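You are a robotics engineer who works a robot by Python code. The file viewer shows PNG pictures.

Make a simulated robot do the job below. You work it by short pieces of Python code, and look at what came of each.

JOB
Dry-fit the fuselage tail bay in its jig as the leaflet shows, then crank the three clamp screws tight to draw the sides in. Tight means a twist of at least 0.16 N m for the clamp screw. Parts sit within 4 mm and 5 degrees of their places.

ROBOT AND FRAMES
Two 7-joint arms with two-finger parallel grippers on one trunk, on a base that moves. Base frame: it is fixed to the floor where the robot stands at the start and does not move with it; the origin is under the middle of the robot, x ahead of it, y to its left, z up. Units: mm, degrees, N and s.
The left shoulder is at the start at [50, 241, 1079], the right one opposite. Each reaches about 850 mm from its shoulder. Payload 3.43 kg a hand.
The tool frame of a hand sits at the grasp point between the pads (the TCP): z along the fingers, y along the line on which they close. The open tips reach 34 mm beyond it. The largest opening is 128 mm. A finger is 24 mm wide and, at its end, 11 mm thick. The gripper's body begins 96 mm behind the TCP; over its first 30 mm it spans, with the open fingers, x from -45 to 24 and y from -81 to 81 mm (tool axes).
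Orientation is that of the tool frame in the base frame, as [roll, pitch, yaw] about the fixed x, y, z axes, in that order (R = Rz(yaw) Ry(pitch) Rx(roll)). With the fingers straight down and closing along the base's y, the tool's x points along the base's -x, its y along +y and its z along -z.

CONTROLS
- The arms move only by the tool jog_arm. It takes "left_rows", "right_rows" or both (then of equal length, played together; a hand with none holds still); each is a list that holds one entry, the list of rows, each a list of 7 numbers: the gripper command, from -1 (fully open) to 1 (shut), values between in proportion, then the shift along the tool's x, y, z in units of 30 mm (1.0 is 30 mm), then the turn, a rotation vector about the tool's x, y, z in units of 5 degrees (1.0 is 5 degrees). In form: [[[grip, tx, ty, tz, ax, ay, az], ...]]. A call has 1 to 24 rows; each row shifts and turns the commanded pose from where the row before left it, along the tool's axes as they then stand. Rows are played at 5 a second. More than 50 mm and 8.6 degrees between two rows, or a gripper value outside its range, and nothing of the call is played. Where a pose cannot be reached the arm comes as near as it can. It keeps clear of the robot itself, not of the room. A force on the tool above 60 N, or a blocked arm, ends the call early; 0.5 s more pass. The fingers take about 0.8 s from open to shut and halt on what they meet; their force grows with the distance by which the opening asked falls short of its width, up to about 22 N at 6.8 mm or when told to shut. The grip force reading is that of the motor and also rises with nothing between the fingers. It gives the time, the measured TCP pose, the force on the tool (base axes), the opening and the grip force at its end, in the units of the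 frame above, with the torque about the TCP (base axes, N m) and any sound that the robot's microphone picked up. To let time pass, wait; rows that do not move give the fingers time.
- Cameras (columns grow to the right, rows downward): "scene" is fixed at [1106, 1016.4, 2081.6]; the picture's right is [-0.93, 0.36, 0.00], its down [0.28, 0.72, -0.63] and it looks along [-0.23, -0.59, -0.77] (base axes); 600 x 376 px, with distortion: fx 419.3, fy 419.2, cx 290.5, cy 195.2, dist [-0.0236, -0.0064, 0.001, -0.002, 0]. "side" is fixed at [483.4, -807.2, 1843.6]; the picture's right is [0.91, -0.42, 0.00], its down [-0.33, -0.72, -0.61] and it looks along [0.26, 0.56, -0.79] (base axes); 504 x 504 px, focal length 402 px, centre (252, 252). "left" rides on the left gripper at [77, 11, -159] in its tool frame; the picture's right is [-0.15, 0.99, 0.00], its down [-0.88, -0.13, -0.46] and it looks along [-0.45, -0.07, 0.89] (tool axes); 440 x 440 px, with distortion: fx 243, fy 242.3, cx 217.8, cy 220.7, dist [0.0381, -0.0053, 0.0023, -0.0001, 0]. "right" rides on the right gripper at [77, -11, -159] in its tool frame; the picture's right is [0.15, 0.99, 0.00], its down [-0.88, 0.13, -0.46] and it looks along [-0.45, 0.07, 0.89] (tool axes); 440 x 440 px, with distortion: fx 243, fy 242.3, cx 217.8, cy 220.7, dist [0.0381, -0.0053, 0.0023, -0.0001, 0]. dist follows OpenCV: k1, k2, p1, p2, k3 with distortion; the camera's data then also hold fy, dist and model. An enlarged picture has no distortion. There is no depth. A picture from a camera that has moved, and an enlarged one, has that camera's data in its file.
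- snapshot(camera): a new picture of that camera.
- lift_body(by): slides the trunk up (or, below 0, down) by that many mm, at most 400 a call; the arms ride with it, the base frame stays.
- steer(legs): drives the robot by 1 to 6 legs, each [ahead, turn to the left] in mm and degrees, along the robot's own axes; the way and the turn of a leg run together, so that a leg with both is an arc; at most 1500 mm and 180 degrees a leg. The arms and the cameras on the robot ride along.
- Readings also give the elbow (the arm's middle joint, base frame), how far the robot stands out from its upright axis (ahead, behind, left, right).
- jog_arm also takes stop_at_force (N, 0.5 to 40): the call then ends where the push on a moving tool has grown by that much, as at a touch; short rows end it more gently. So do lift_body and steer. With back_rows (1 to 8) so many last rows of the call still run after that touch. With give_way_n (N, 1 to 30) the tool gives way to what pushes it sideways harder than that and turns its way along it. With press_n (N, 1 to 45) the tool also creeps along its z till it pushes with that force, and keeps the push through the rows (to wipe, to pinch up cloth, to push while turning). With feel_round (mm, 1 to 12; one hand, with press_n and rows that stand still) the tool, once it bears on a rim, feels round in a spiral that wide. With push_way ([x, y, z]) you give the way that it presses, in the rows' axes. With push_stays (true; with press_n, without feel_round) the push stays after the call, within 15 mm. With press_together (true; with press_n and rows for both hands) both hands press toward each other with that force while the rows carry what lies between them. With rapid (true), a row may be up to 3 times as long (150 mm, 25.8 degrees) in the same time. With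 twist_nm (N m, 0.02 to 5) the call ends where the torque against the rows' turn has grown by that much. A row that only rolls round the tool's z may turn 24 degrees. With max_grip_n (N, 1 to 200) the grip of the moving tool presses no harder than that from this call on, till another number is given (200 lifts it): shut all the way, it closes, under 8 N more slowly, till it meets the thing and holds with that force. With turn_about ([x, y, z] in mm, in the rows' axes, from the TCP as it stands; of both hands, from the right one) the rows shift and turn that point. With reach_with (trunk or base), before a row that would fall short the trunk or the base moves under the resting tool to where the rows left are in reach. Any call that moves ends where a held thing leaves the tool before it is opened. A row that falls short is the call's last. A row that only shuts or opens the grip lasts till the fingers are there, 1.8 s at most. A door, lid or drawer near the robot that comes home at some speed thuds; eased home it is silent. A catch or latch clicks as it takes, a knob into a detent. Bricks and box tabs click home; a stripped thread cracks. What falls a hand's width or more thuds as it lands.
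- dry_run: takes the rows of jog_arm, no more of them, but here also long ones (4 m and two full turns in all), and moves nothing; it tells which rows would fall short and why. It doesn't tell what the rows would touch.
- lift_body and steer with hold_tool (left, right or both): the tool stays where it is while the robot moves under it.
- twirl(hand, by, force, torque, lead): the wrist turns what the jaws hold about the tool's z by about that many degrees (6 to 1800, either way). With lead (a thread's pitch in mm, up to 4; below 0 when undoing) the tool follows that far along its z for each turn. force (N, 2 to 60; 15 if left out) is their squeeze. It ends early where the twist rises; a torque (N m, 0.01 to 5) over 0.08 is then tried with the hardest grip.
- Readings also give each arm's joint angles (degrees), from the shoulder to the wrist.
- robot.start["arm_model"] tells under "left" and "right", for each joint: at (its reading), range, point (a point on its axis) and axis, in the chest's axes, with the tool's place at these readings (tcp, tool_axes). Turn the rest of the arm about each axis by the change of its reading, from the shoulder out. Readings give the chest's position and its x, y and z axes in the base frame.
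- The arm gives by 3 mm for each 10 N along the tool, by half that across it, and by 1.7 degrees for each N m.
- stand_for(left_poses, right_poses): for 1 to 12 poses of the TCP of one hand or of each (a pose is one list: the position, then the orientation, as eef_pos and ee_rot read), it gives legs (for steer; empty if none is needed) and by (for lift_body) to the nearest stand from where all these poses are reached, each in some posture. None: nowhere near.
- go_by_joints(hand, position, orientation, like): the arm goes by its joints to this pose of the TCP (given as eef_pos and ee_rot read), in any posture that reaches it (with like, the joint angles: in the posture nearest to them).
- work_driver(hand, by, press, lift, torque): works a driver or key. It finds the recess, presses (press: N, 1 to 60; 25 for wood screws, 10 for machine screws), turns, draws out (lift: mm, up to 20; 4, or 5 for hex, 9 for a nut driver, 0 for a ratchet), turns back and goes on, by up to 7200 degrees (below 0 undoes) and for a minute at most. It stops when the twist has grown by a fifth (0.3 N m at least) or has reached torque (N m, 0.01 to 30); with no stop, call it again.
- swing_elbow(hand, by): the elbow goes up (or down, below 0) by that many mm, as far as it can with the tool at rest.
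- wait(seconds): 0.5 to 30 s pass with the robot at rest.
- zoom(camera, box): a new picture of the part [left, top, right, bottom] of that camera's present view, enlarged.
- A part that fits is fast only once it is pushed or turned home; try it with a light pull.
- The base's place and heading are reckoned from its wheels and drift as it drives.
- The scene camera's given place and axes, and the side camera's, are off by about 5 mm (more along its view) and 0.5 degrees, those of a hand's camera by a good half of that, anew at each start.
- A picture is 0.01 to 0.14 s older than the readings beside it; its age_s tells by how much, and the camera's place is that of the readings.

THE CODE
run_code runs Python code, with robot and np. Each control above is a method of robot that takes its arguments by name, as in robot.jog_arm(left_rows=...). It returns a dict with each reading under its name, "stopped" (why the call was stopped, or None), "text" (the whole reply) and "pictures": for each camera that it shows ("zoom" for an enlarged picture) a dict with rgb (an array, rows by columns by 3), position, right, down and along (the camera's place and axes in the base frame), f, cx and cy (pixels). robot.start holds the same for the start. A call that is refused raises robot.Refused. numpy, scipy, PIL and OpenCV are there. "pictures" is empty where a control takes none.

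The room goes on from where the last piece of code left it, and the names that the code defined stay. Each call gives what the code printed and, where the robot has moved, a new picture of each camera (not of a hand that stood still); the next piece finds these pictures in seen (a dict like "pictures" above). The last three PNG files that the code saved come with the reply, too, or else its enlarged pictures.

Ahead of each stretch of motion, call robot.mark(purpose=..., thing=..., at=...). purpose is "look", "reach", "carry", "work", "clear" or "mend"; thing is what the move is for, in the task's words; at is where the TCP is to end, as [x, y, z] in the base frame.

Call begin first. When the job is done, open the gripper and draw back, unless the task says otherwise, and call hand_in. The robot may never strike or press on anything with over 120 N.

Request:
begin()

```text
The code runs in /workdir/runs/start0.
t: 0.0
left_eef_pos: [483.0, 215.8, 1155.6]
left_ee_rot: [179.9, 0.1, 179.9]
left_wrist_force: [-0.4, -0.3, -0.3]
left_ft_torque: [0.02, 0.0, -0.01]
left_width: 128.3
left_grip_force: 0.1
left_joint angles: [129.7, 29.2, -97.2, 65.5, -62.5, 115.2, -139.7]
left_elbow: [267.5, 372.5, 1257.7]
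right_eef_pos: [379.9, -224.8, 1223.9]
right_ee_rot: [179.7, 0.2, 179.9]
right_wrist_force: [0.7, 0.2, 0.3]
right_ft_torque: [0.0, -0.01, 0.01]
right_width: 128.0
right_grip_force: 0.0
right_joint angles: [-26.2, 146.7, 65.7, 77.0, 137.9, -115.2, 43.2]
right_elbow: [172.8, -396.5, 1317.6]
trunk travel left (down, up): [-250.0, 151.0]
robot x, y, heading: [-0.6, 0.7, -0.0]
stands out: [531.0, 280.0, 441.0, 469.0]
chest position: [0.3, -0.8, 1078.8]
chest axes: [[1.0, 0.0, 0.0], [0.0, 1.0, 0.0], [0.0, 0.0, 1.0]]
at 0 s; pictures: scene, right, left, side
```

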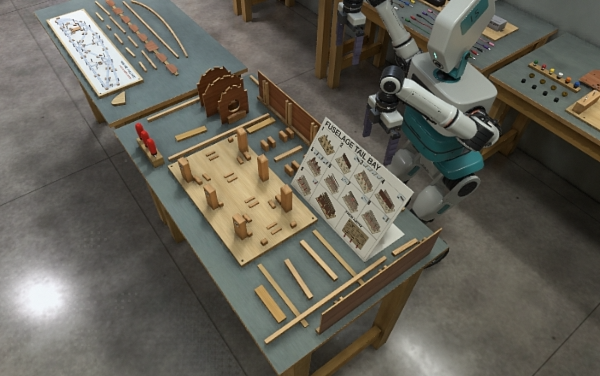

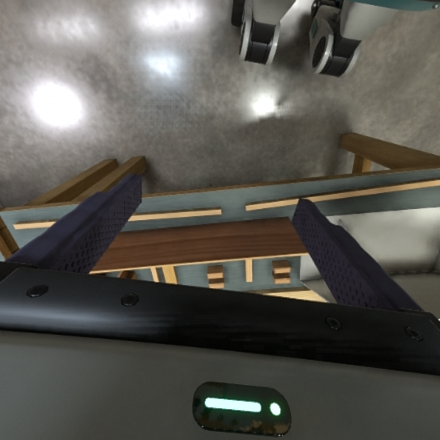

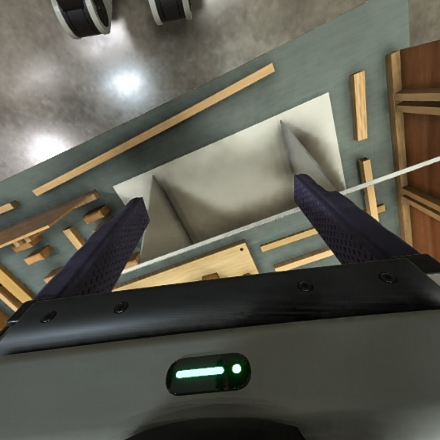

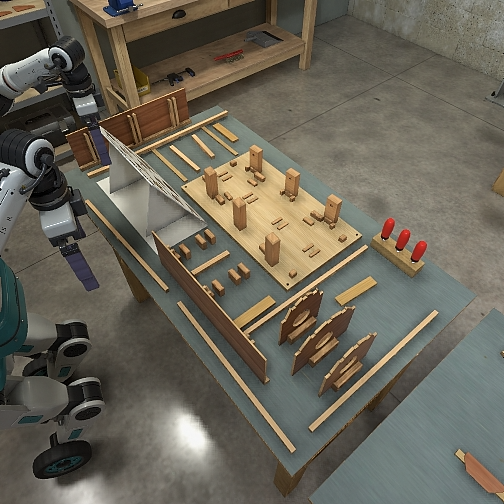

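```python
import os, json
from PIL import Image
print(robot.start.keys())
r = robot.zoom(camera="scene", box=[285,110,420,265])
z=r['pictures']['zoom']; print(z['rgb'].shape, {k:v for k,v in z.items() if k!='rgb'})
Image.fromarray(z['rgb']).save('a.png')
print(r['text'])
print(robot.start['arm_model'])
```

```text
dict_keys(['stopped', 'text', 't', 'left_eef_pos', 'left_ee_rot', 'left_wrist_force', 'left_ft_torque', 'left_width', 'left_grip_force', 'left_joint angles', 'left_elbow', 'right_eef_pos', 'right_ee_rot', 'right_wrist_force', 'right_ft_torque', 'right_width', 'right_grip_force', 'right_joint angles', 'right_elbow', 'trunk travel left (down, up)', 'robot x, y, heading', 'stands out', 'chest position', 'chest axes', 'pictures', 'arm_model'])
(377, 600, 3) {'position': array([1106. , 1016.4, 2081.6]), 'right': array([-0.9313,  0.3642,  0.    ]), 'down': array([ 0.2821,  0.7214, -0.6324]), 'along': array([-0.2303, -0.589 , -0.7746]), 'f': 1014.3, 'cx': 148.9, 'cy': 207.2, 'age_s': 0.106}
2.42 times; it has an f, cx and cy of its own
{'left': {'at': [129.74, 29.21, -97.18, 65.45, -62.52, 115.16, -139.75], 'range': [[-66.0, 170.0], [-23.0, 147.0], [-147.0, 147.0], [2.0, 144.0], [-164.0, 164.0], [-115.0, 115.0], [-172.0, 172.0]], 'point': [[50.0, 176.7, 0.0], [50.0, 241.1, 0.0], [112.4, 286.5, 51.9], [267.1, 375.1, 177.3], [341.8, 335.0, 226.5], [482.6, 215.7, 313.4], [482.7, 215.7, 258.4]], 'axis': [[0.0, -1.0, 0.0], [-0.6393, 0.0, 0.7689], [-0.6711, -0.488, -0.558], [0.5874, 0.1091, -0.8019], [-0.6902, 0.585, -0.426], [0.646, 0.7633, 0.0017], [-0.0018, -0.0007, 1.0]], 'slides': [False, False, False, False, False, False, False], 'tcp': [483.0, 215.9, 77.4], 'tool_axes': [[-1.0, -0.0002, -0.0018], [-0.0002, 1.0, 0.0007], [0.0018, 0.0007, -1.0]]}, 'right': {'at': [-26.16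, 146.67, 65.65, 76.95, 137.91, -115.17, 43.24], 'range': [[-66.0, 170.0], [-23.0, 147.0], [-147.0, 147.0], [2.0, 144.0], [-164.0, 164.0], [-115.0, 115.0], [-172.0, 172.0]], 'point': [[50.0, -176.8, 0.0], [50.0, -241.2, 0.0], [84.3, -292.2, 69.7], [176.0, -396.3, 237.8], [243.8, -351.1, 292.5], [378.1, -225.1, 380.2], [378.3, -224.9, 325.2]], 'axis': [[0.0, -1.0, 0.0], [-0.8976, 0.0, 0.4409], [0.3684, -0.5494, 0.7499], [-0.7179, 0.3444, 0.605], [0.6586, 0.6176, 0.4299], [0.6839, -0.7296, 0.0003], [0.004, 0.0033, -1.0]], 'slides': [False, False, False, False, False, False, False], 'tcp': [379.1, -224.3, 144.2], 'tool_axes': [[-1.0, 0.0017, -0.004], [0.0017, 1.0, 0.0033], [0.004, 0.0033, -1.0]]}}
at 0 s; pictures: a.png
```

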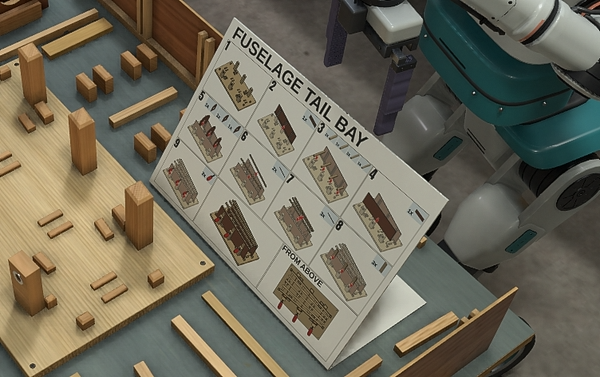

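```python
import cv2
def Z(cam, box):
    r = robot.zoom(camera=cam, box=list(box)); return r['pictures']['zoom']
def Kmat(p): 
    return np.array([[p['f'],0,p['cx']],[0,p.get('fy',p['f']),p['cy']],[0,0,1.]])
def proj(p, X):
    X=np.atleast_2d(np.array(X,float))
    d=X-np.array(p['position'])
    x=d@np.array(p['right']); y=d@np.array(p['down']); zz=d@np.array(p['along'])
    xn=x/zz; yn=y/zz
    if 'dist' in p and p['dist'] is not None:
        k1,k2,p1,p2,k3=p['dist']; r2=xn*xn+yn*yn
        rad=1+k1*r2+k2*r2*r2+k3*r2**3
        xd=xn*rad+2*p1*xn*yn+p2*(r2+2*xn*xn); yd=yn*rad+p1*(r2+2*yn*yn)+2*p2*xn*yn
        xn,yn=xd,yd
    return np.stack([p['f']*xn+p['cx'], p.get('fy',p['f'])*yn+p['cy']],1)
def ray(p,u,v):
    if 'dist' in p and p['dist'] is not None:
        pt=cv2.undistortPoints(np.array([[[u,v]]],float),Kmat(p),np.array(p['dist'],float))[0,0]
        xn,yn=pt
    else:
        xn=(u-p['cx'])/p['f']; yn=(v-p['cy'])/p.get('fy',p['f'])
    d=np.array(p['along'])+xn*np.array(p['right'])+yn*np.array(p['down'])
    return np.array(p['position'],float), d/np.linalg.norm(d)
def onz(p,u,v,z):
    o,d=ray(p,u,v); return o+d*(z-o[2])/d[2]
def tri(*rays):
    A=np.zeros((3,3)); b=np.zeros(3)
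    for o,d in rays:
        M=np.eye(3)-np.outer(d,d); A+=M; b+=M@o
    X=np.linalg.solve(A,b)
    return X,[np.linalg.norm(np.cross(X-o,d)) for o,d in rays]
for k,p in robot.start['pictures'].items():
    print(k,{a:b for a,b in p.items() if a!='rgb'})
a=Z('scene',[290,115,390,178]); b=Z('scene',[290,160,390,223]); c=Z('scene',[320,200,420,263])
for n,p in zip('abc',(a,b,c)):
    print(p['rgb'].shape,p['f']); Image.fromarray(p['rgb']).resize((1200,754),Image.LANCZOS).save(n+'.png')
```

```text
scene {'position': array([1106. , 1016.4, 2081.6]), 'right': array([-0.9313,  0.3642,  0.    ]), 'down': array([ 0.2821,  0.7214, -0.6324]), 'along': array([-0.2303, -0.589 , -0.7746]), 'f': 419.3, 'cx': 290.5, 'cy': 195.2, 'fy': 419.2, 'dist': array([-0.0236, -0.0064,  0.001 , -0.002 ,  0.    ]), 'model': 'radial', 'age_s': 0.106}
right {'position': array([ 301. , -235. , 1382.2]), 'right': array([-0.1436,  0.9897,  0.0019]), 'down': array([0.8787, 0.1265, 0.4602]), 'along': array([ 0.4553,  0.0678, -0.8878]), 'f': 243.0, 'cx': 217.8, 'cy': 220.7, 'fy': 242.3, 'dist': array([ 0.0381, -0.0053,  0.0023, -0.0001,  0.    ]), 'model': 'radial', 'age_s': 0.05}
left {'position': array([ 405. ,  227. , 1315.9]), 'right': array([1.460e-01, 9.893e-01, 5.000e-04]), 'down': array([ 0.8796, -0.13  ,  0.4576]), 'along': array([ 0.4527, -0.0663, -0.8892]), 'f': 243.0, 'cx': 217.8, 'cy': 220.7, 'fy': 242.3, 'dist': array([ 0.0381, -0.0053,  0.0023, -0.0001,  0.    ]), 'model': 'radial', 'age_s': 0.033}
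side {'position': array([ 483.4, -807.2, 1843.6]), 'right': array([ 0.9065, -0.4222,  0.    ]), 'down': array([-0.3333, -0.7156, -0.6138]), 'along': array([ 0.2591,  0.5565, -0.7894]), 'f': 401.5, 'cx': 252.0, 'cy': 252.0, 'age_s': 0.083}
(377, 600, 3) 2493.9
(377, 600, 3) 2500.7
(377, 600, 3) 2497.3
at 0 s; pictures: a.png, b.png, c.png
```

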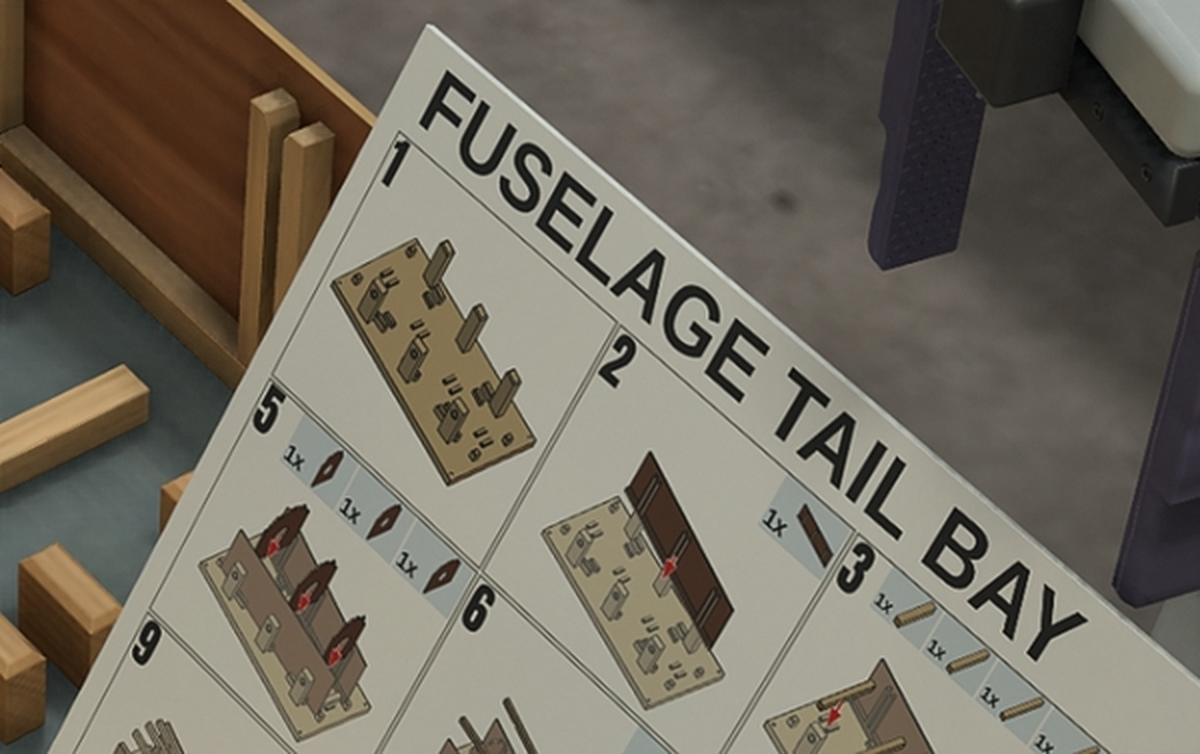

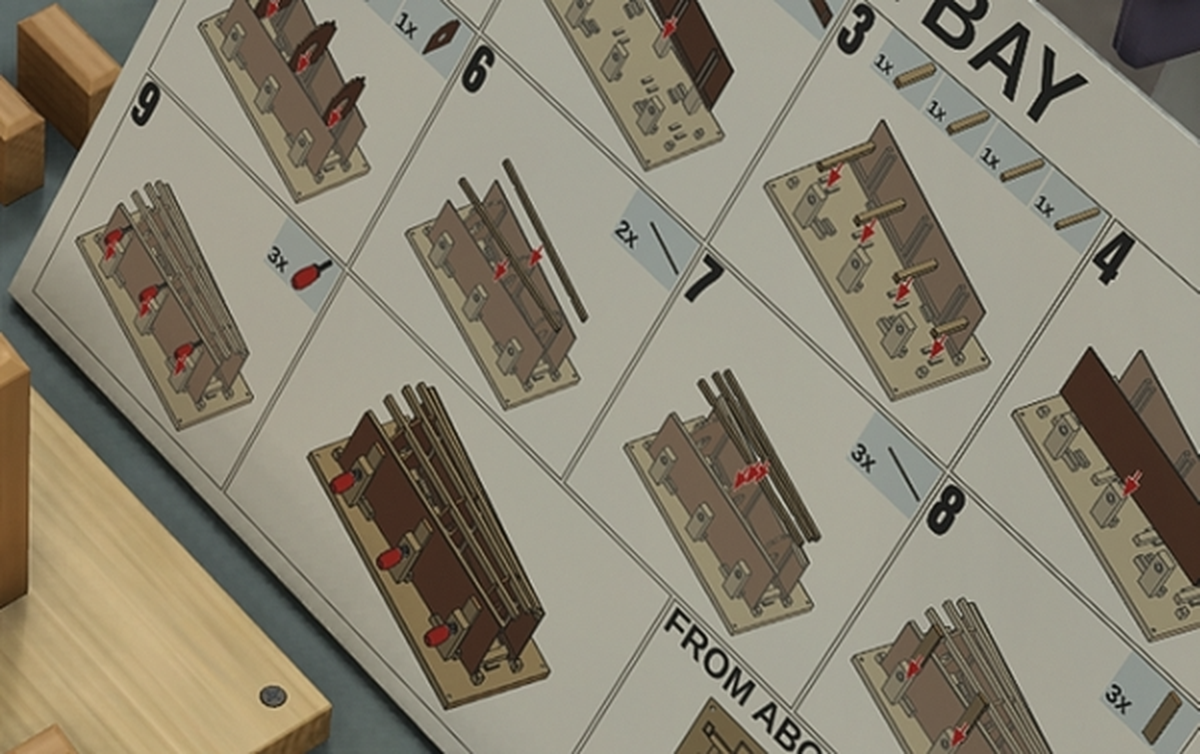

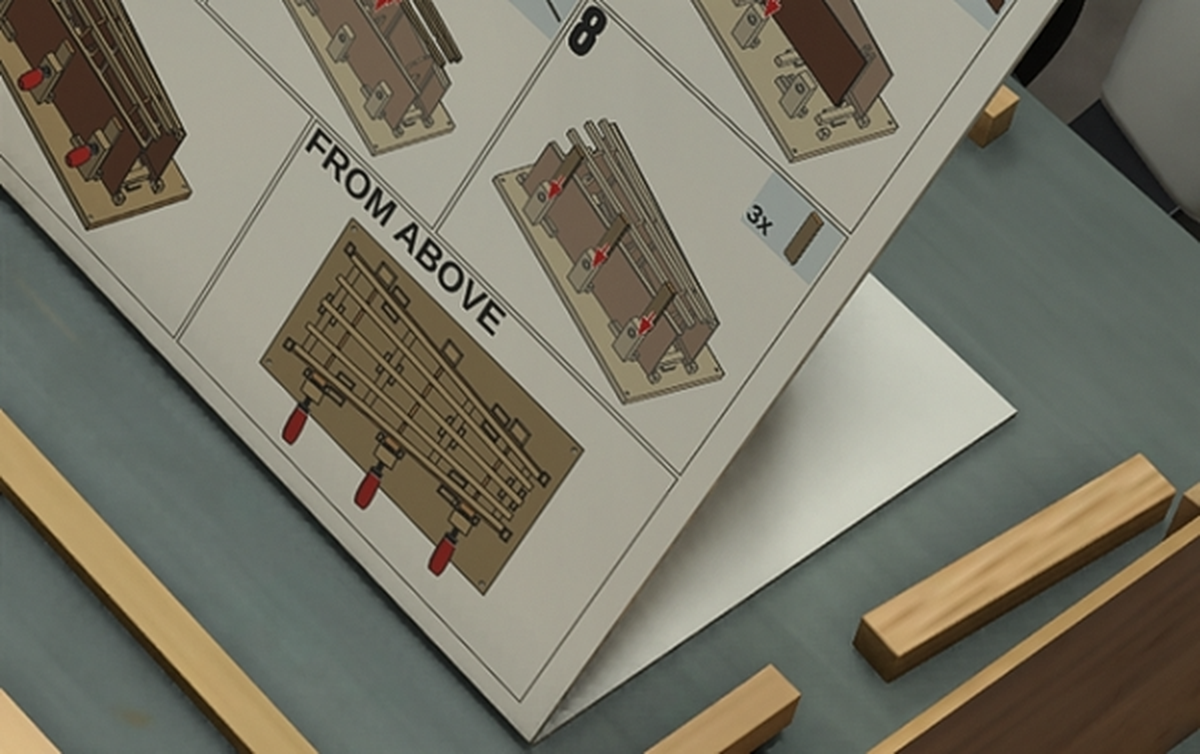

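```python
def mosaic(cam, box, S=6.0):
    base=robot.start['pictures'][cam]
    tw,th=(100,62.5) if cam=='scene' else (84,84)
    f=base['f']*S
    x0,y0,x1,y1=box
    W=int((x1-x0)*S); H=int((y1-y0)*S)
    cx=(base['cx']-x0)*S; cy=(base['cy']-y0)*S
    acc=np.zeros((H,W,3)); wt=np.zeros((H,W))
    Wb,Hb=base['rgb'].shape[1],base['rgb'].shape[0]
    xs=np.arange(x0,x1-tw*0.1,tw*0.85); ys=np.arange(y0,y1-th*0.1,th*0.85)
    for y in ys:
        for x in xs:
            xx=min(x,Wb-tw); yy=min(y,Hb-th)
            p=Z(cam,[int(xx),int(yy),int(xx+tw),int(yy+th)])
            s=f/p['f']
            M=np.array([[s,0,cx-s*p['cx']],[0,s,cy-s*p['cy']]])
            h,w=p['rgb'].shape[:2]
            wy=np.minimum(np.arange(h)+1,h-np.arange(h)); wx=np.minimum(np.arange(w)+1,w-np.arange(w))
            ww=np.minimum(np.minimum.outer(wy,wx),30).astype(np.float32)
            im=cv2.warpAffine(p['rgb'].astype(np.float32),M,(W,H),flags=cv2.INTER_CUBIC,borderMode=cv2.BORDER_REPLICATE)
            w2=cv2.warpAffine(ww,M,(W,H))
            acc+=im*w2[...,None]; wt+=w2
    rgb=np.clip(acc/np.maximum(wt,1e-6)[...,None],0,255).astype(np.uint8)
    return dict(rgb=rgb,position=p['position'],right=p['right'],down=p['down'],along=p['along'],f=f,cx=cx,cy=cy)
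import time
t=time.time()
MS=mosaic('scene',[105,55,455,376]); print(time.time()-t)
MD=mosaic('side',[55,80,480,500]); print(time.time()-t)
Image.fromarray(MS['rgb']).save('MS.png'); Image.fromarray(MD['rgb']).save('MD.png')
print(MS['rgb'].shape, MD['rgb'].shape)
```

```text
27.391214609146118
71.62197399139404
(1926, 2100, 3) (2520, 2550, 3)
at 0 s; pictures: none, as the robot has not moved
```

View /workdir/runs/start0/MS.png

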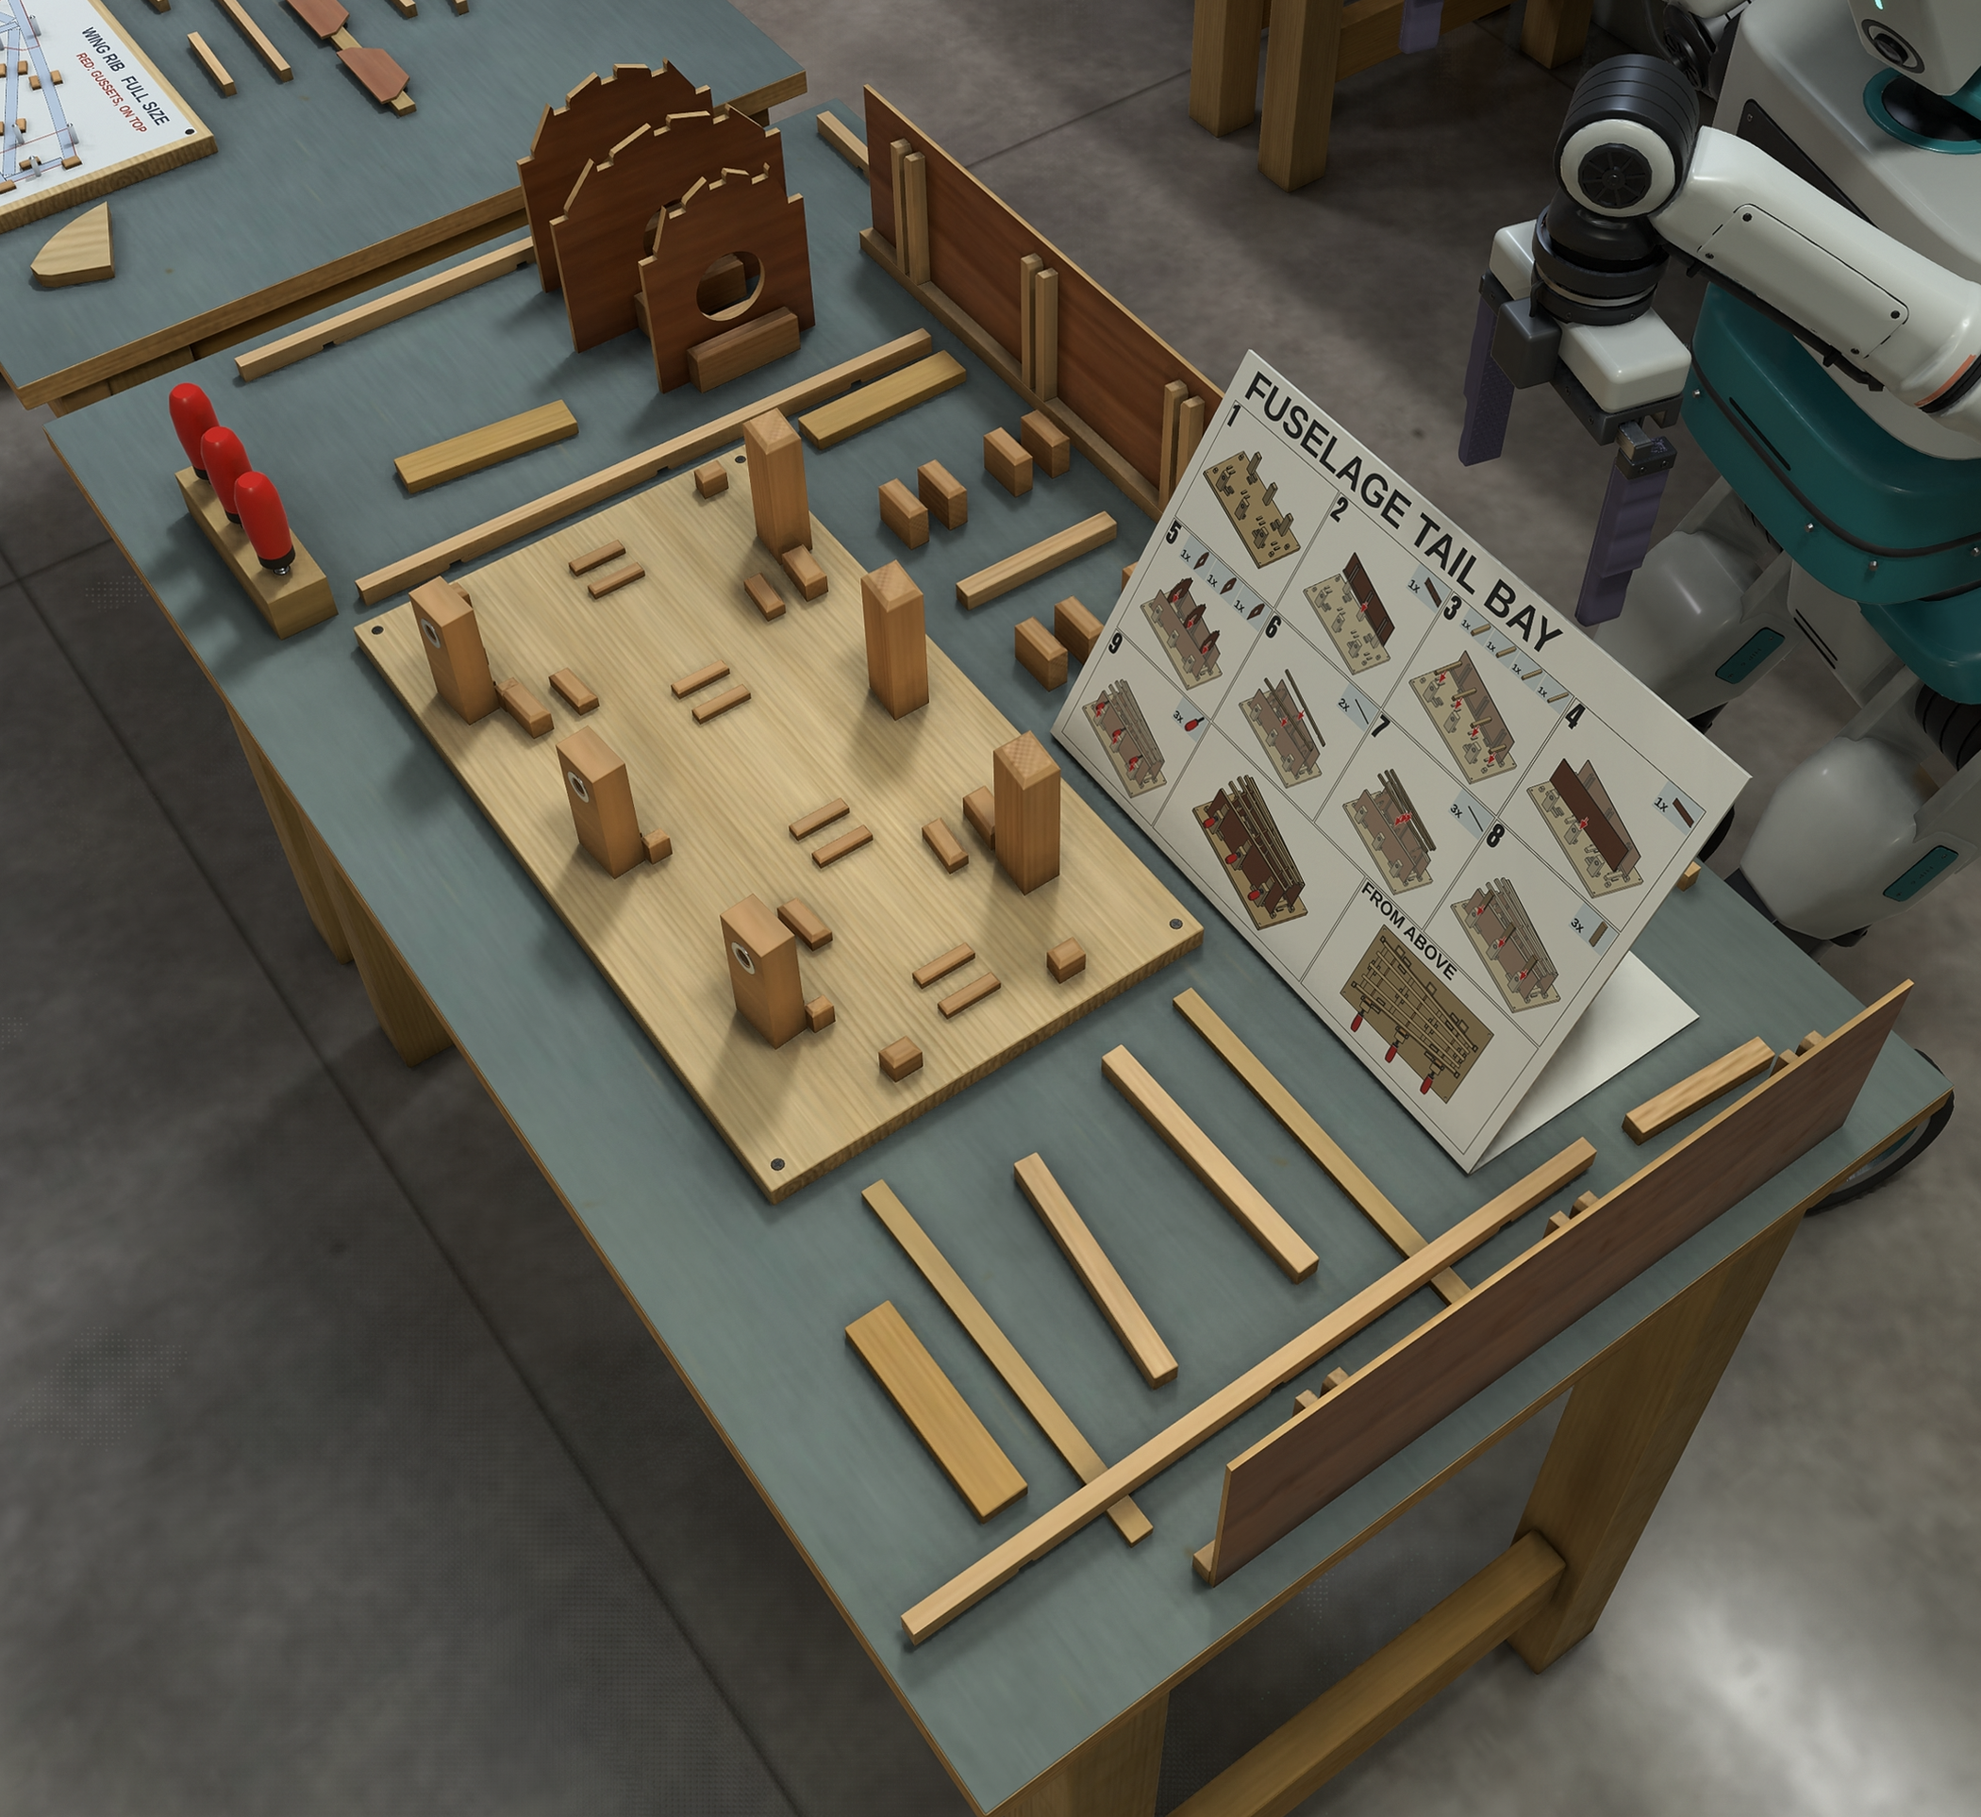

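View /workdir/runs/start0/MD.png

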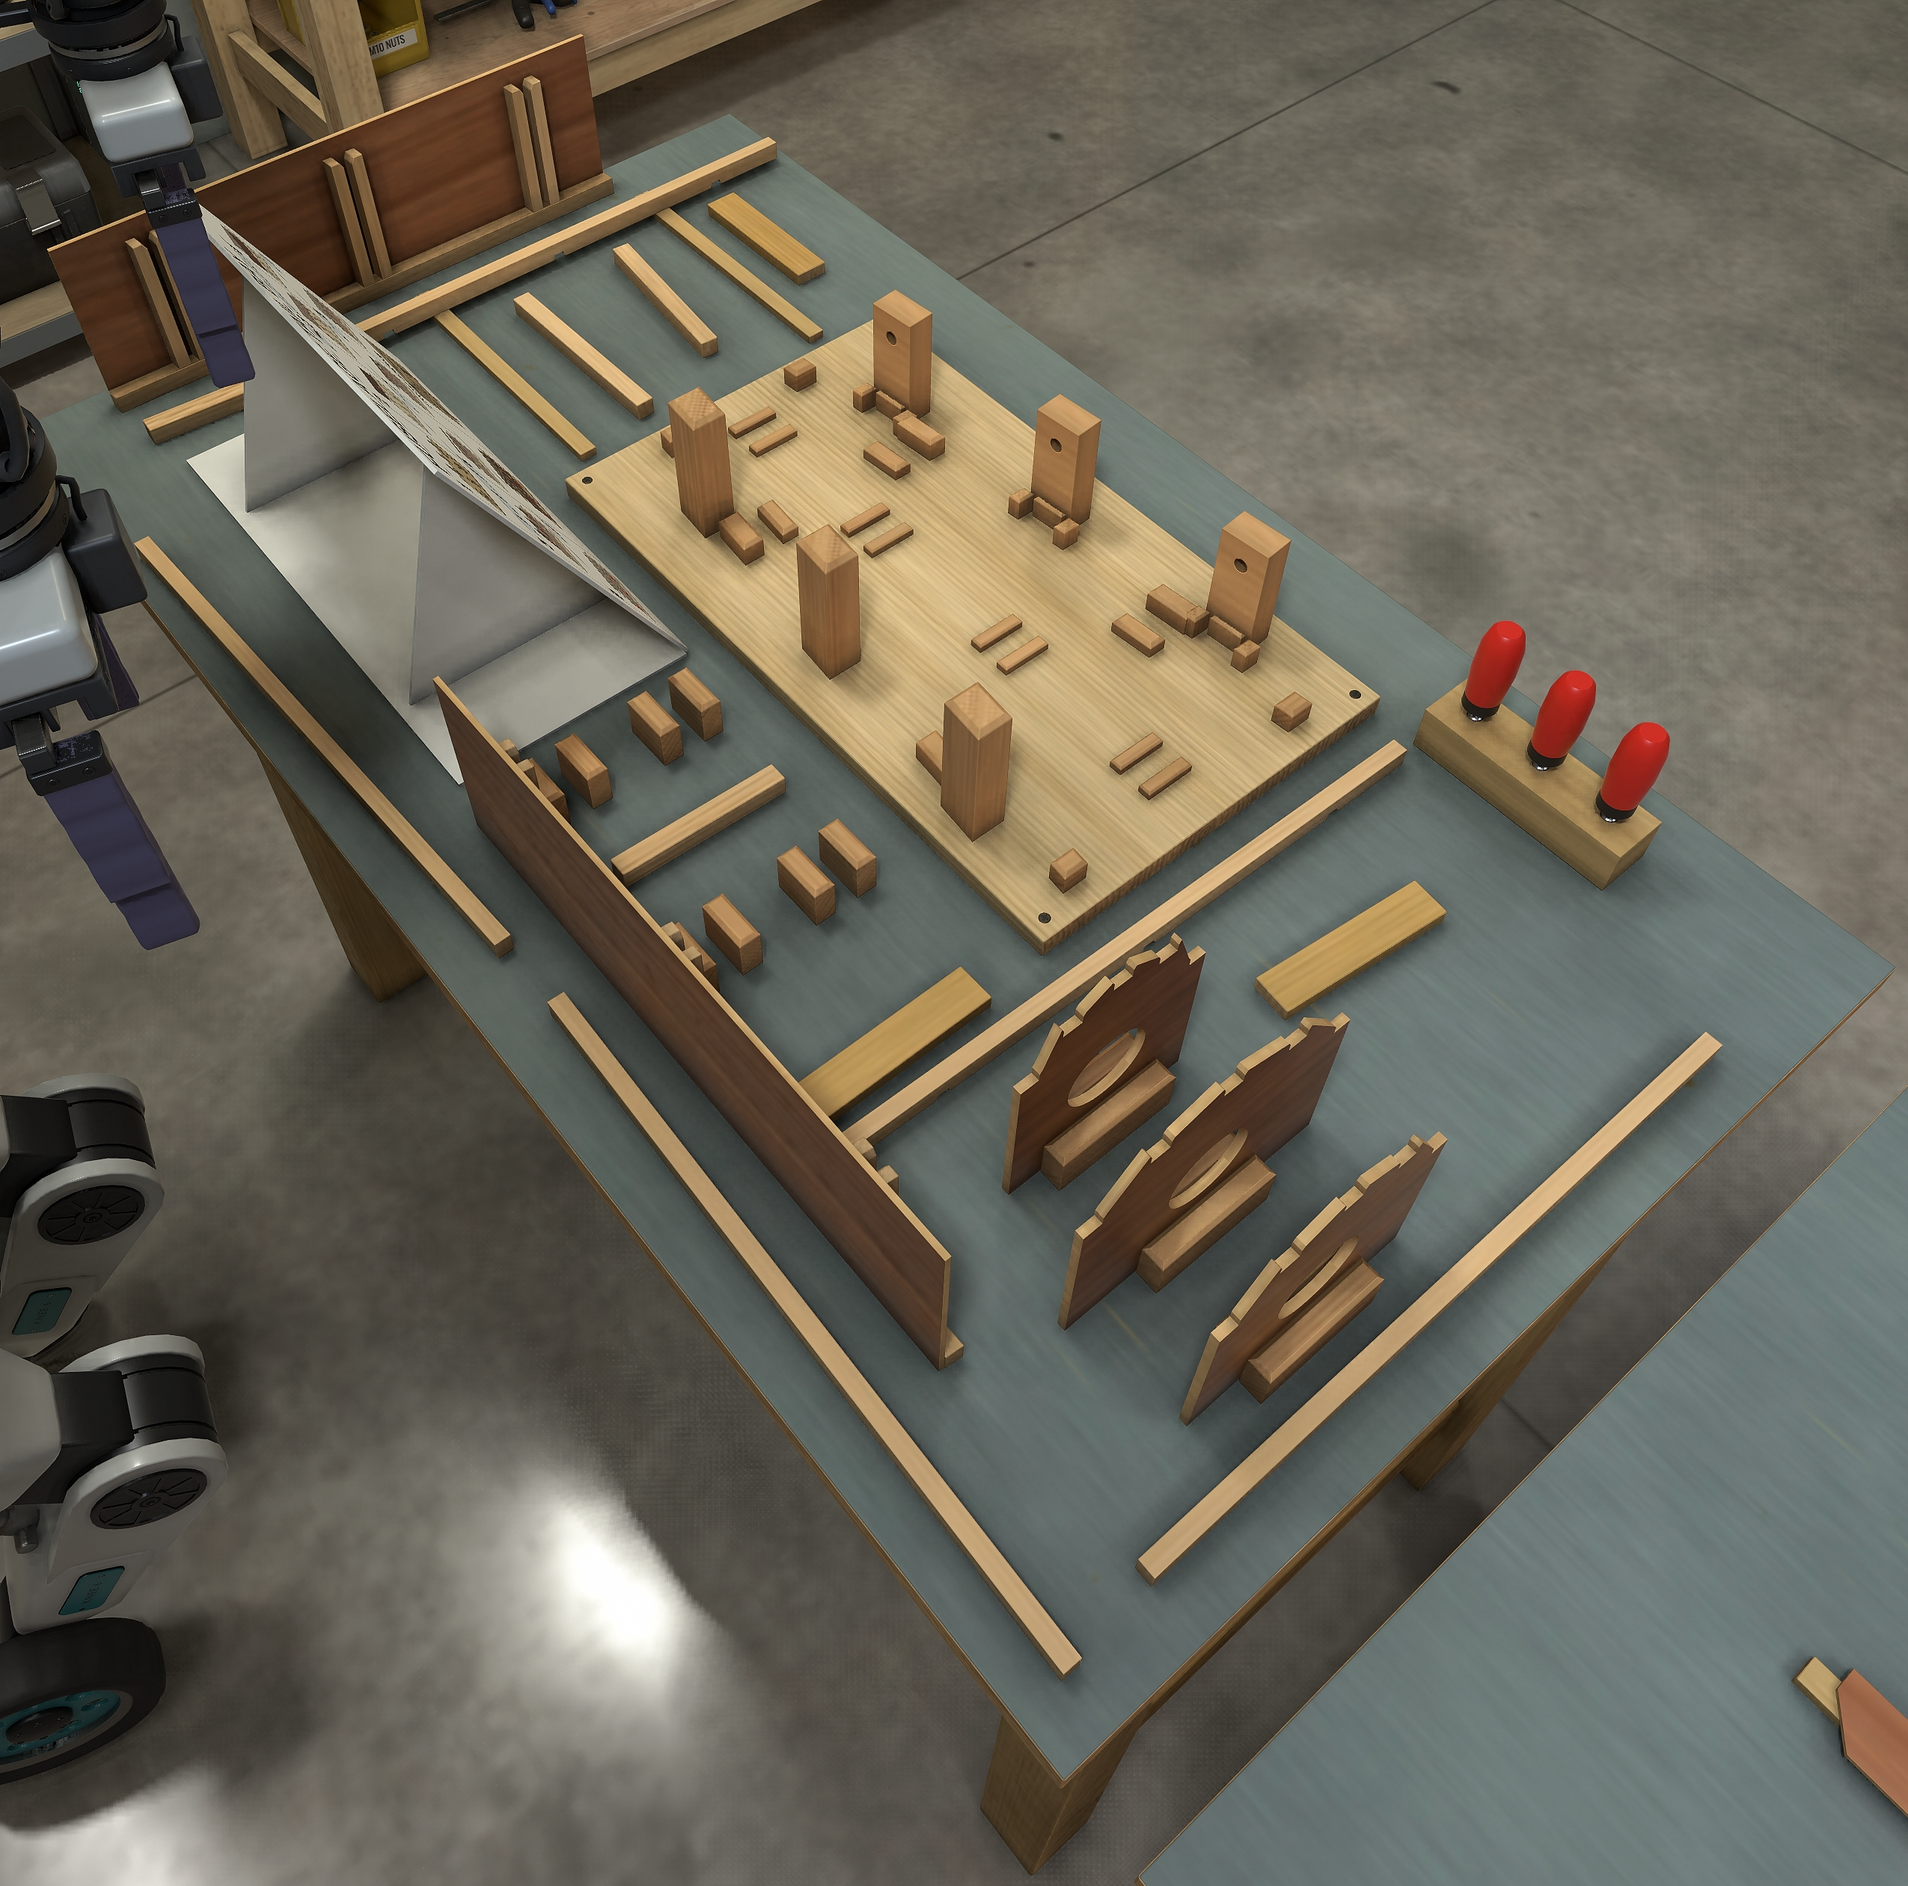

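```python
k=2100/2015
src=np.array([[1271,357],[1781,791],[1494,1192],[1070,746]],np.float32)*k
W,H=3000,2200
Hm=cv2.getPerspectiveTransform(src.astype(np.float32),np.array([[0,0],[W,0],[W,H],[0,H]],np.float32))
L=cv2.warpPerspective(MS['rgb'],Hm,(W,H),flags=cv2.INTER_LANCZOS4)
L2=np.clip((L.astype(float)/170)**0.75*235,0,255).astype(np.uint8)
Image.fromarray(L2[250:1500,0:1550]).save('a.png')
Image.fromarray(L2[250:1500,1450:3000]).save('b.png')
Image.fromarray(L2[1450:2200,0:3000]).resize((2000,500)).save('c.png')
Image.fromarray(L2).save('L.png')
```

```text
at 0 s; pictures: a.png, b.png, c.png
```

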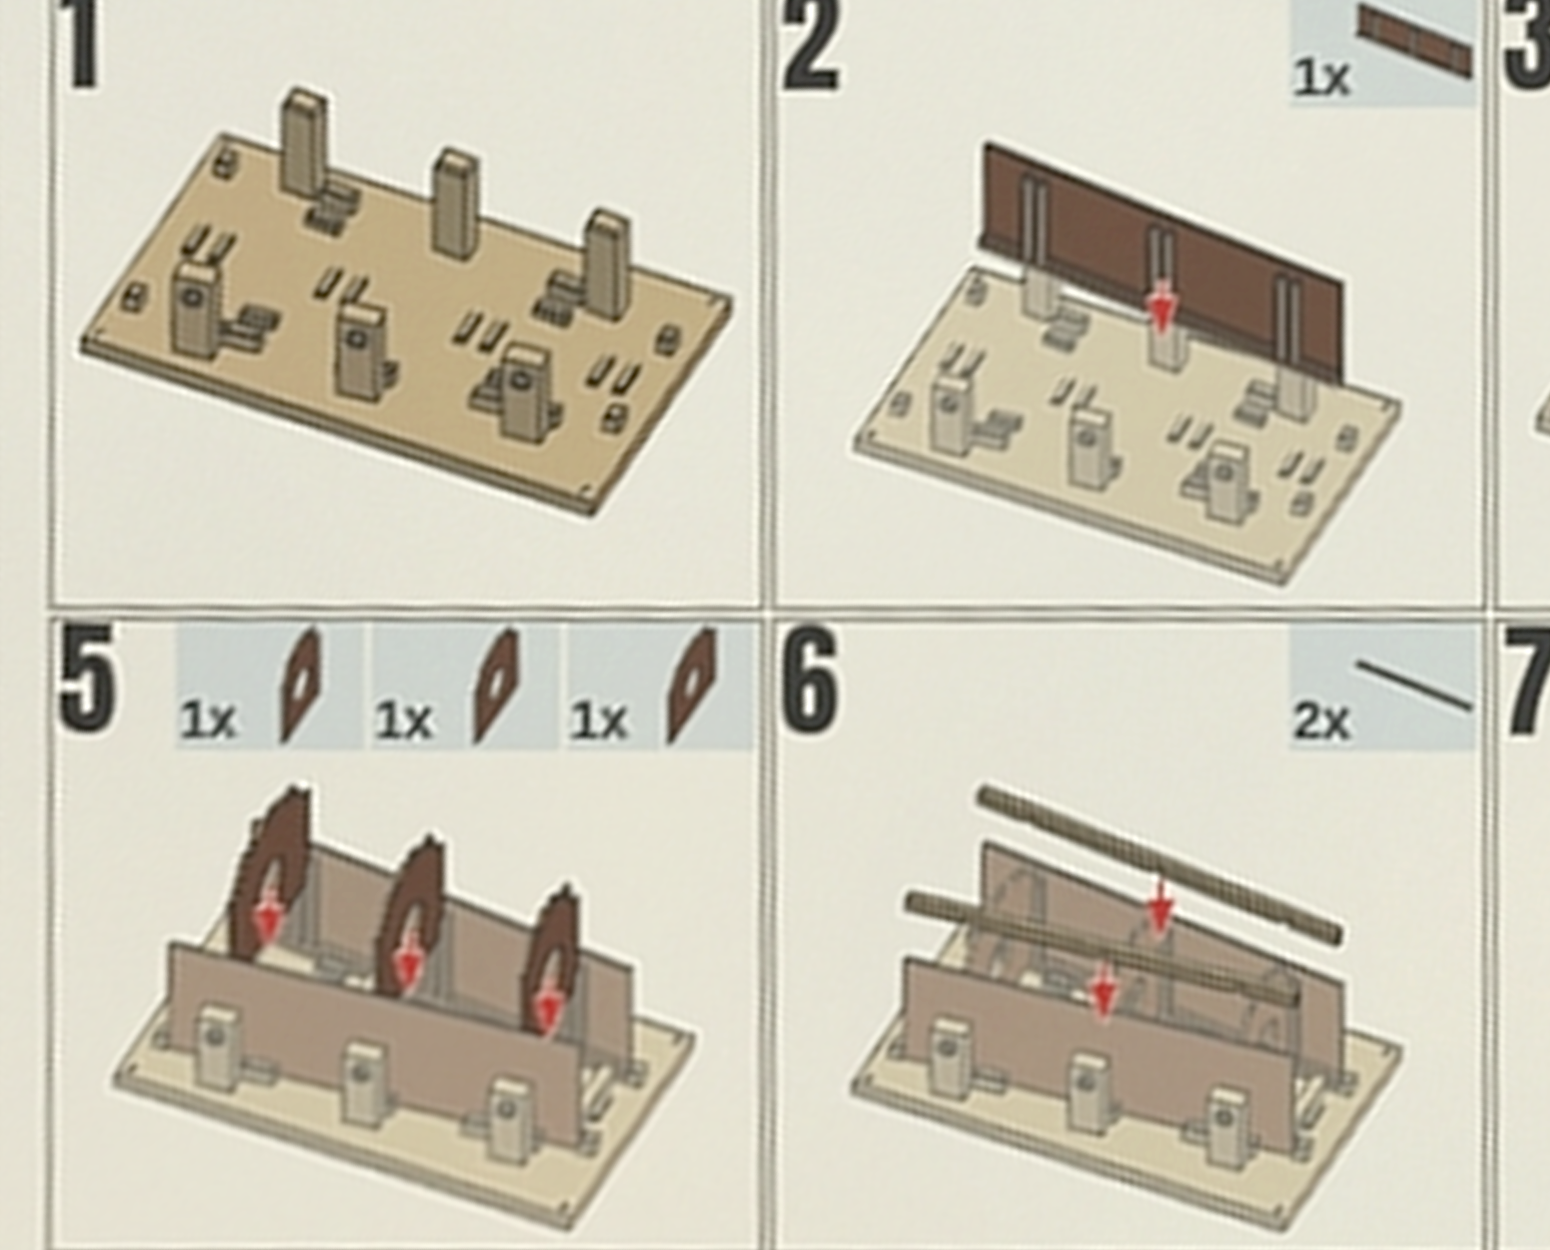

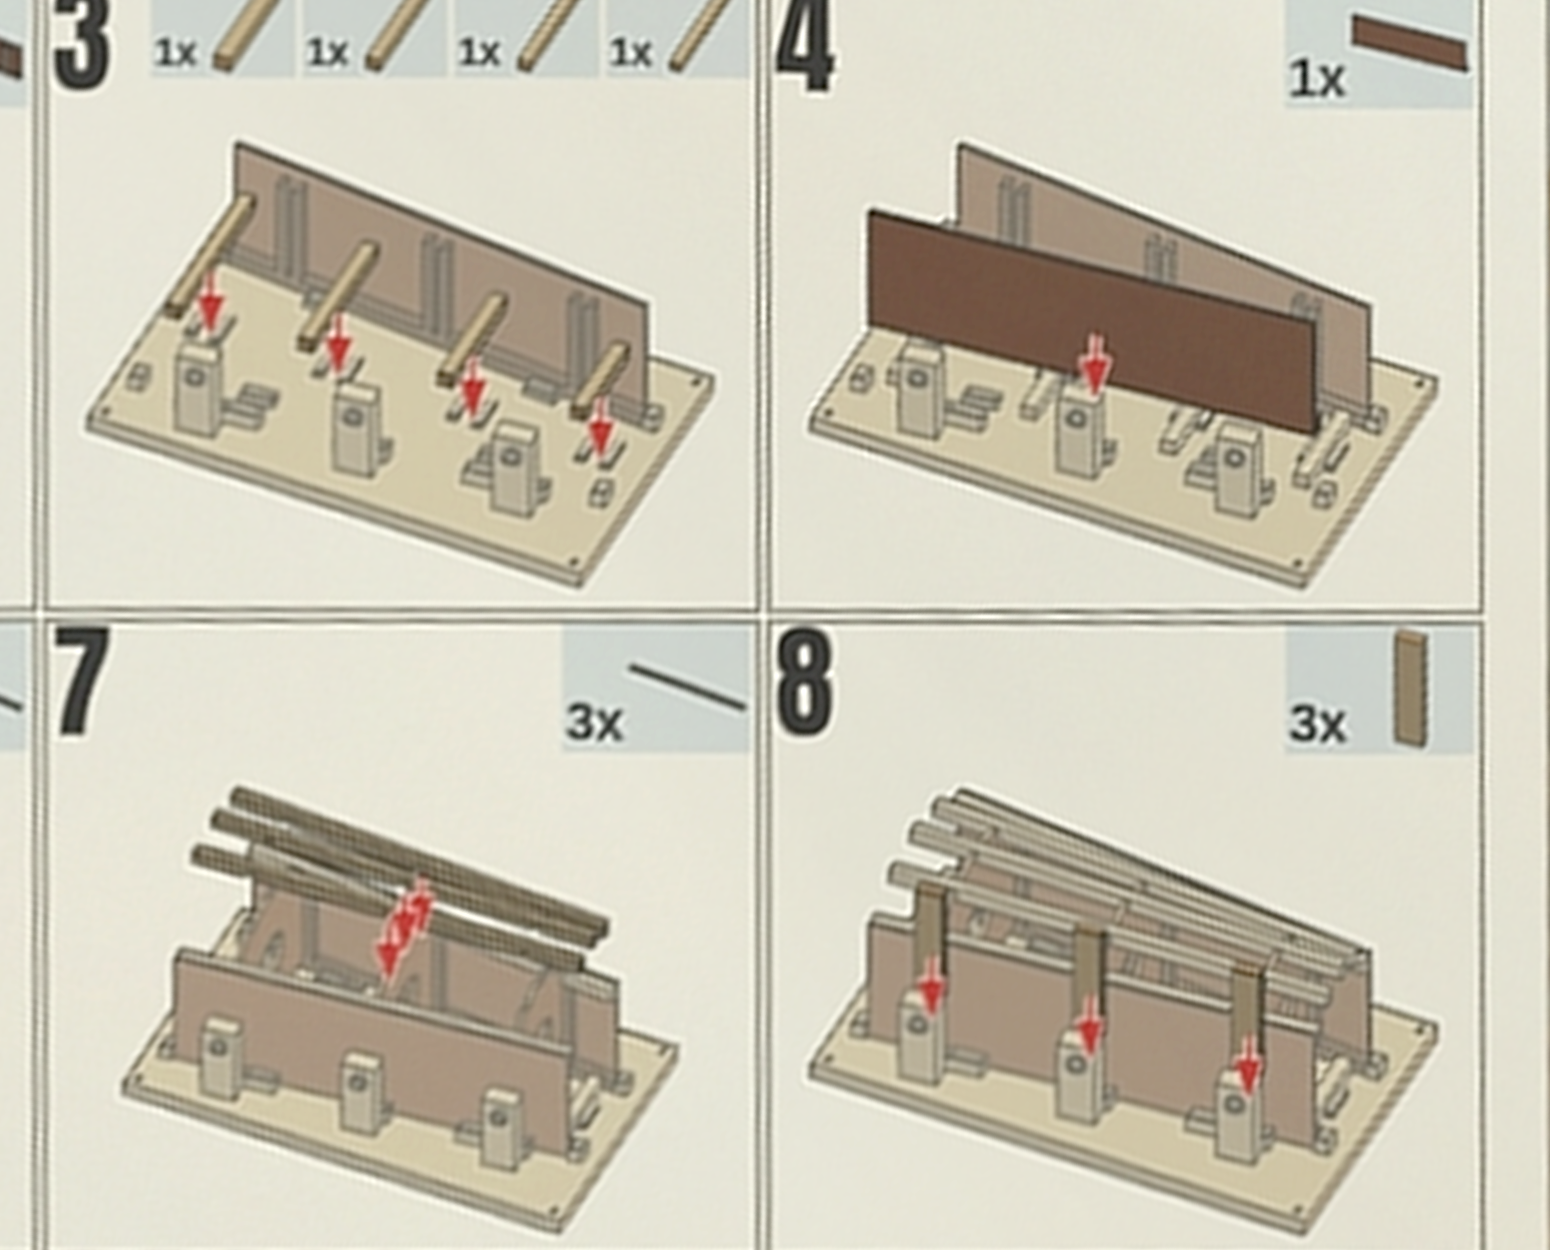

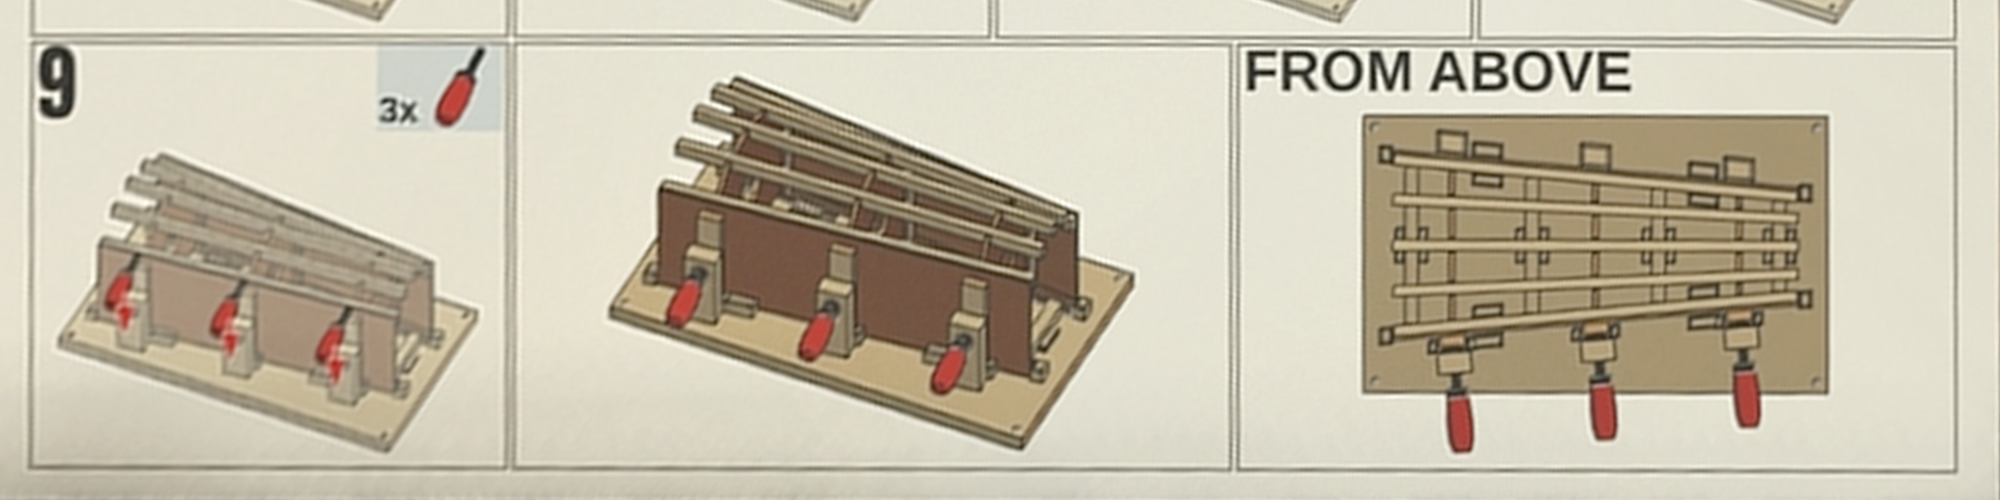

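```python
Image.fromarray(L2[1580:2160,2000:2800]).resize((1600,1160),Image.LANCZOS).save('a.png')
Image.fromarray(L2[1540:2160,880:1740]).resize((1720,1240),Image.LANCZOS).save('b.png')
```

```text
at 0 s; pictures: a.png, b.png
```

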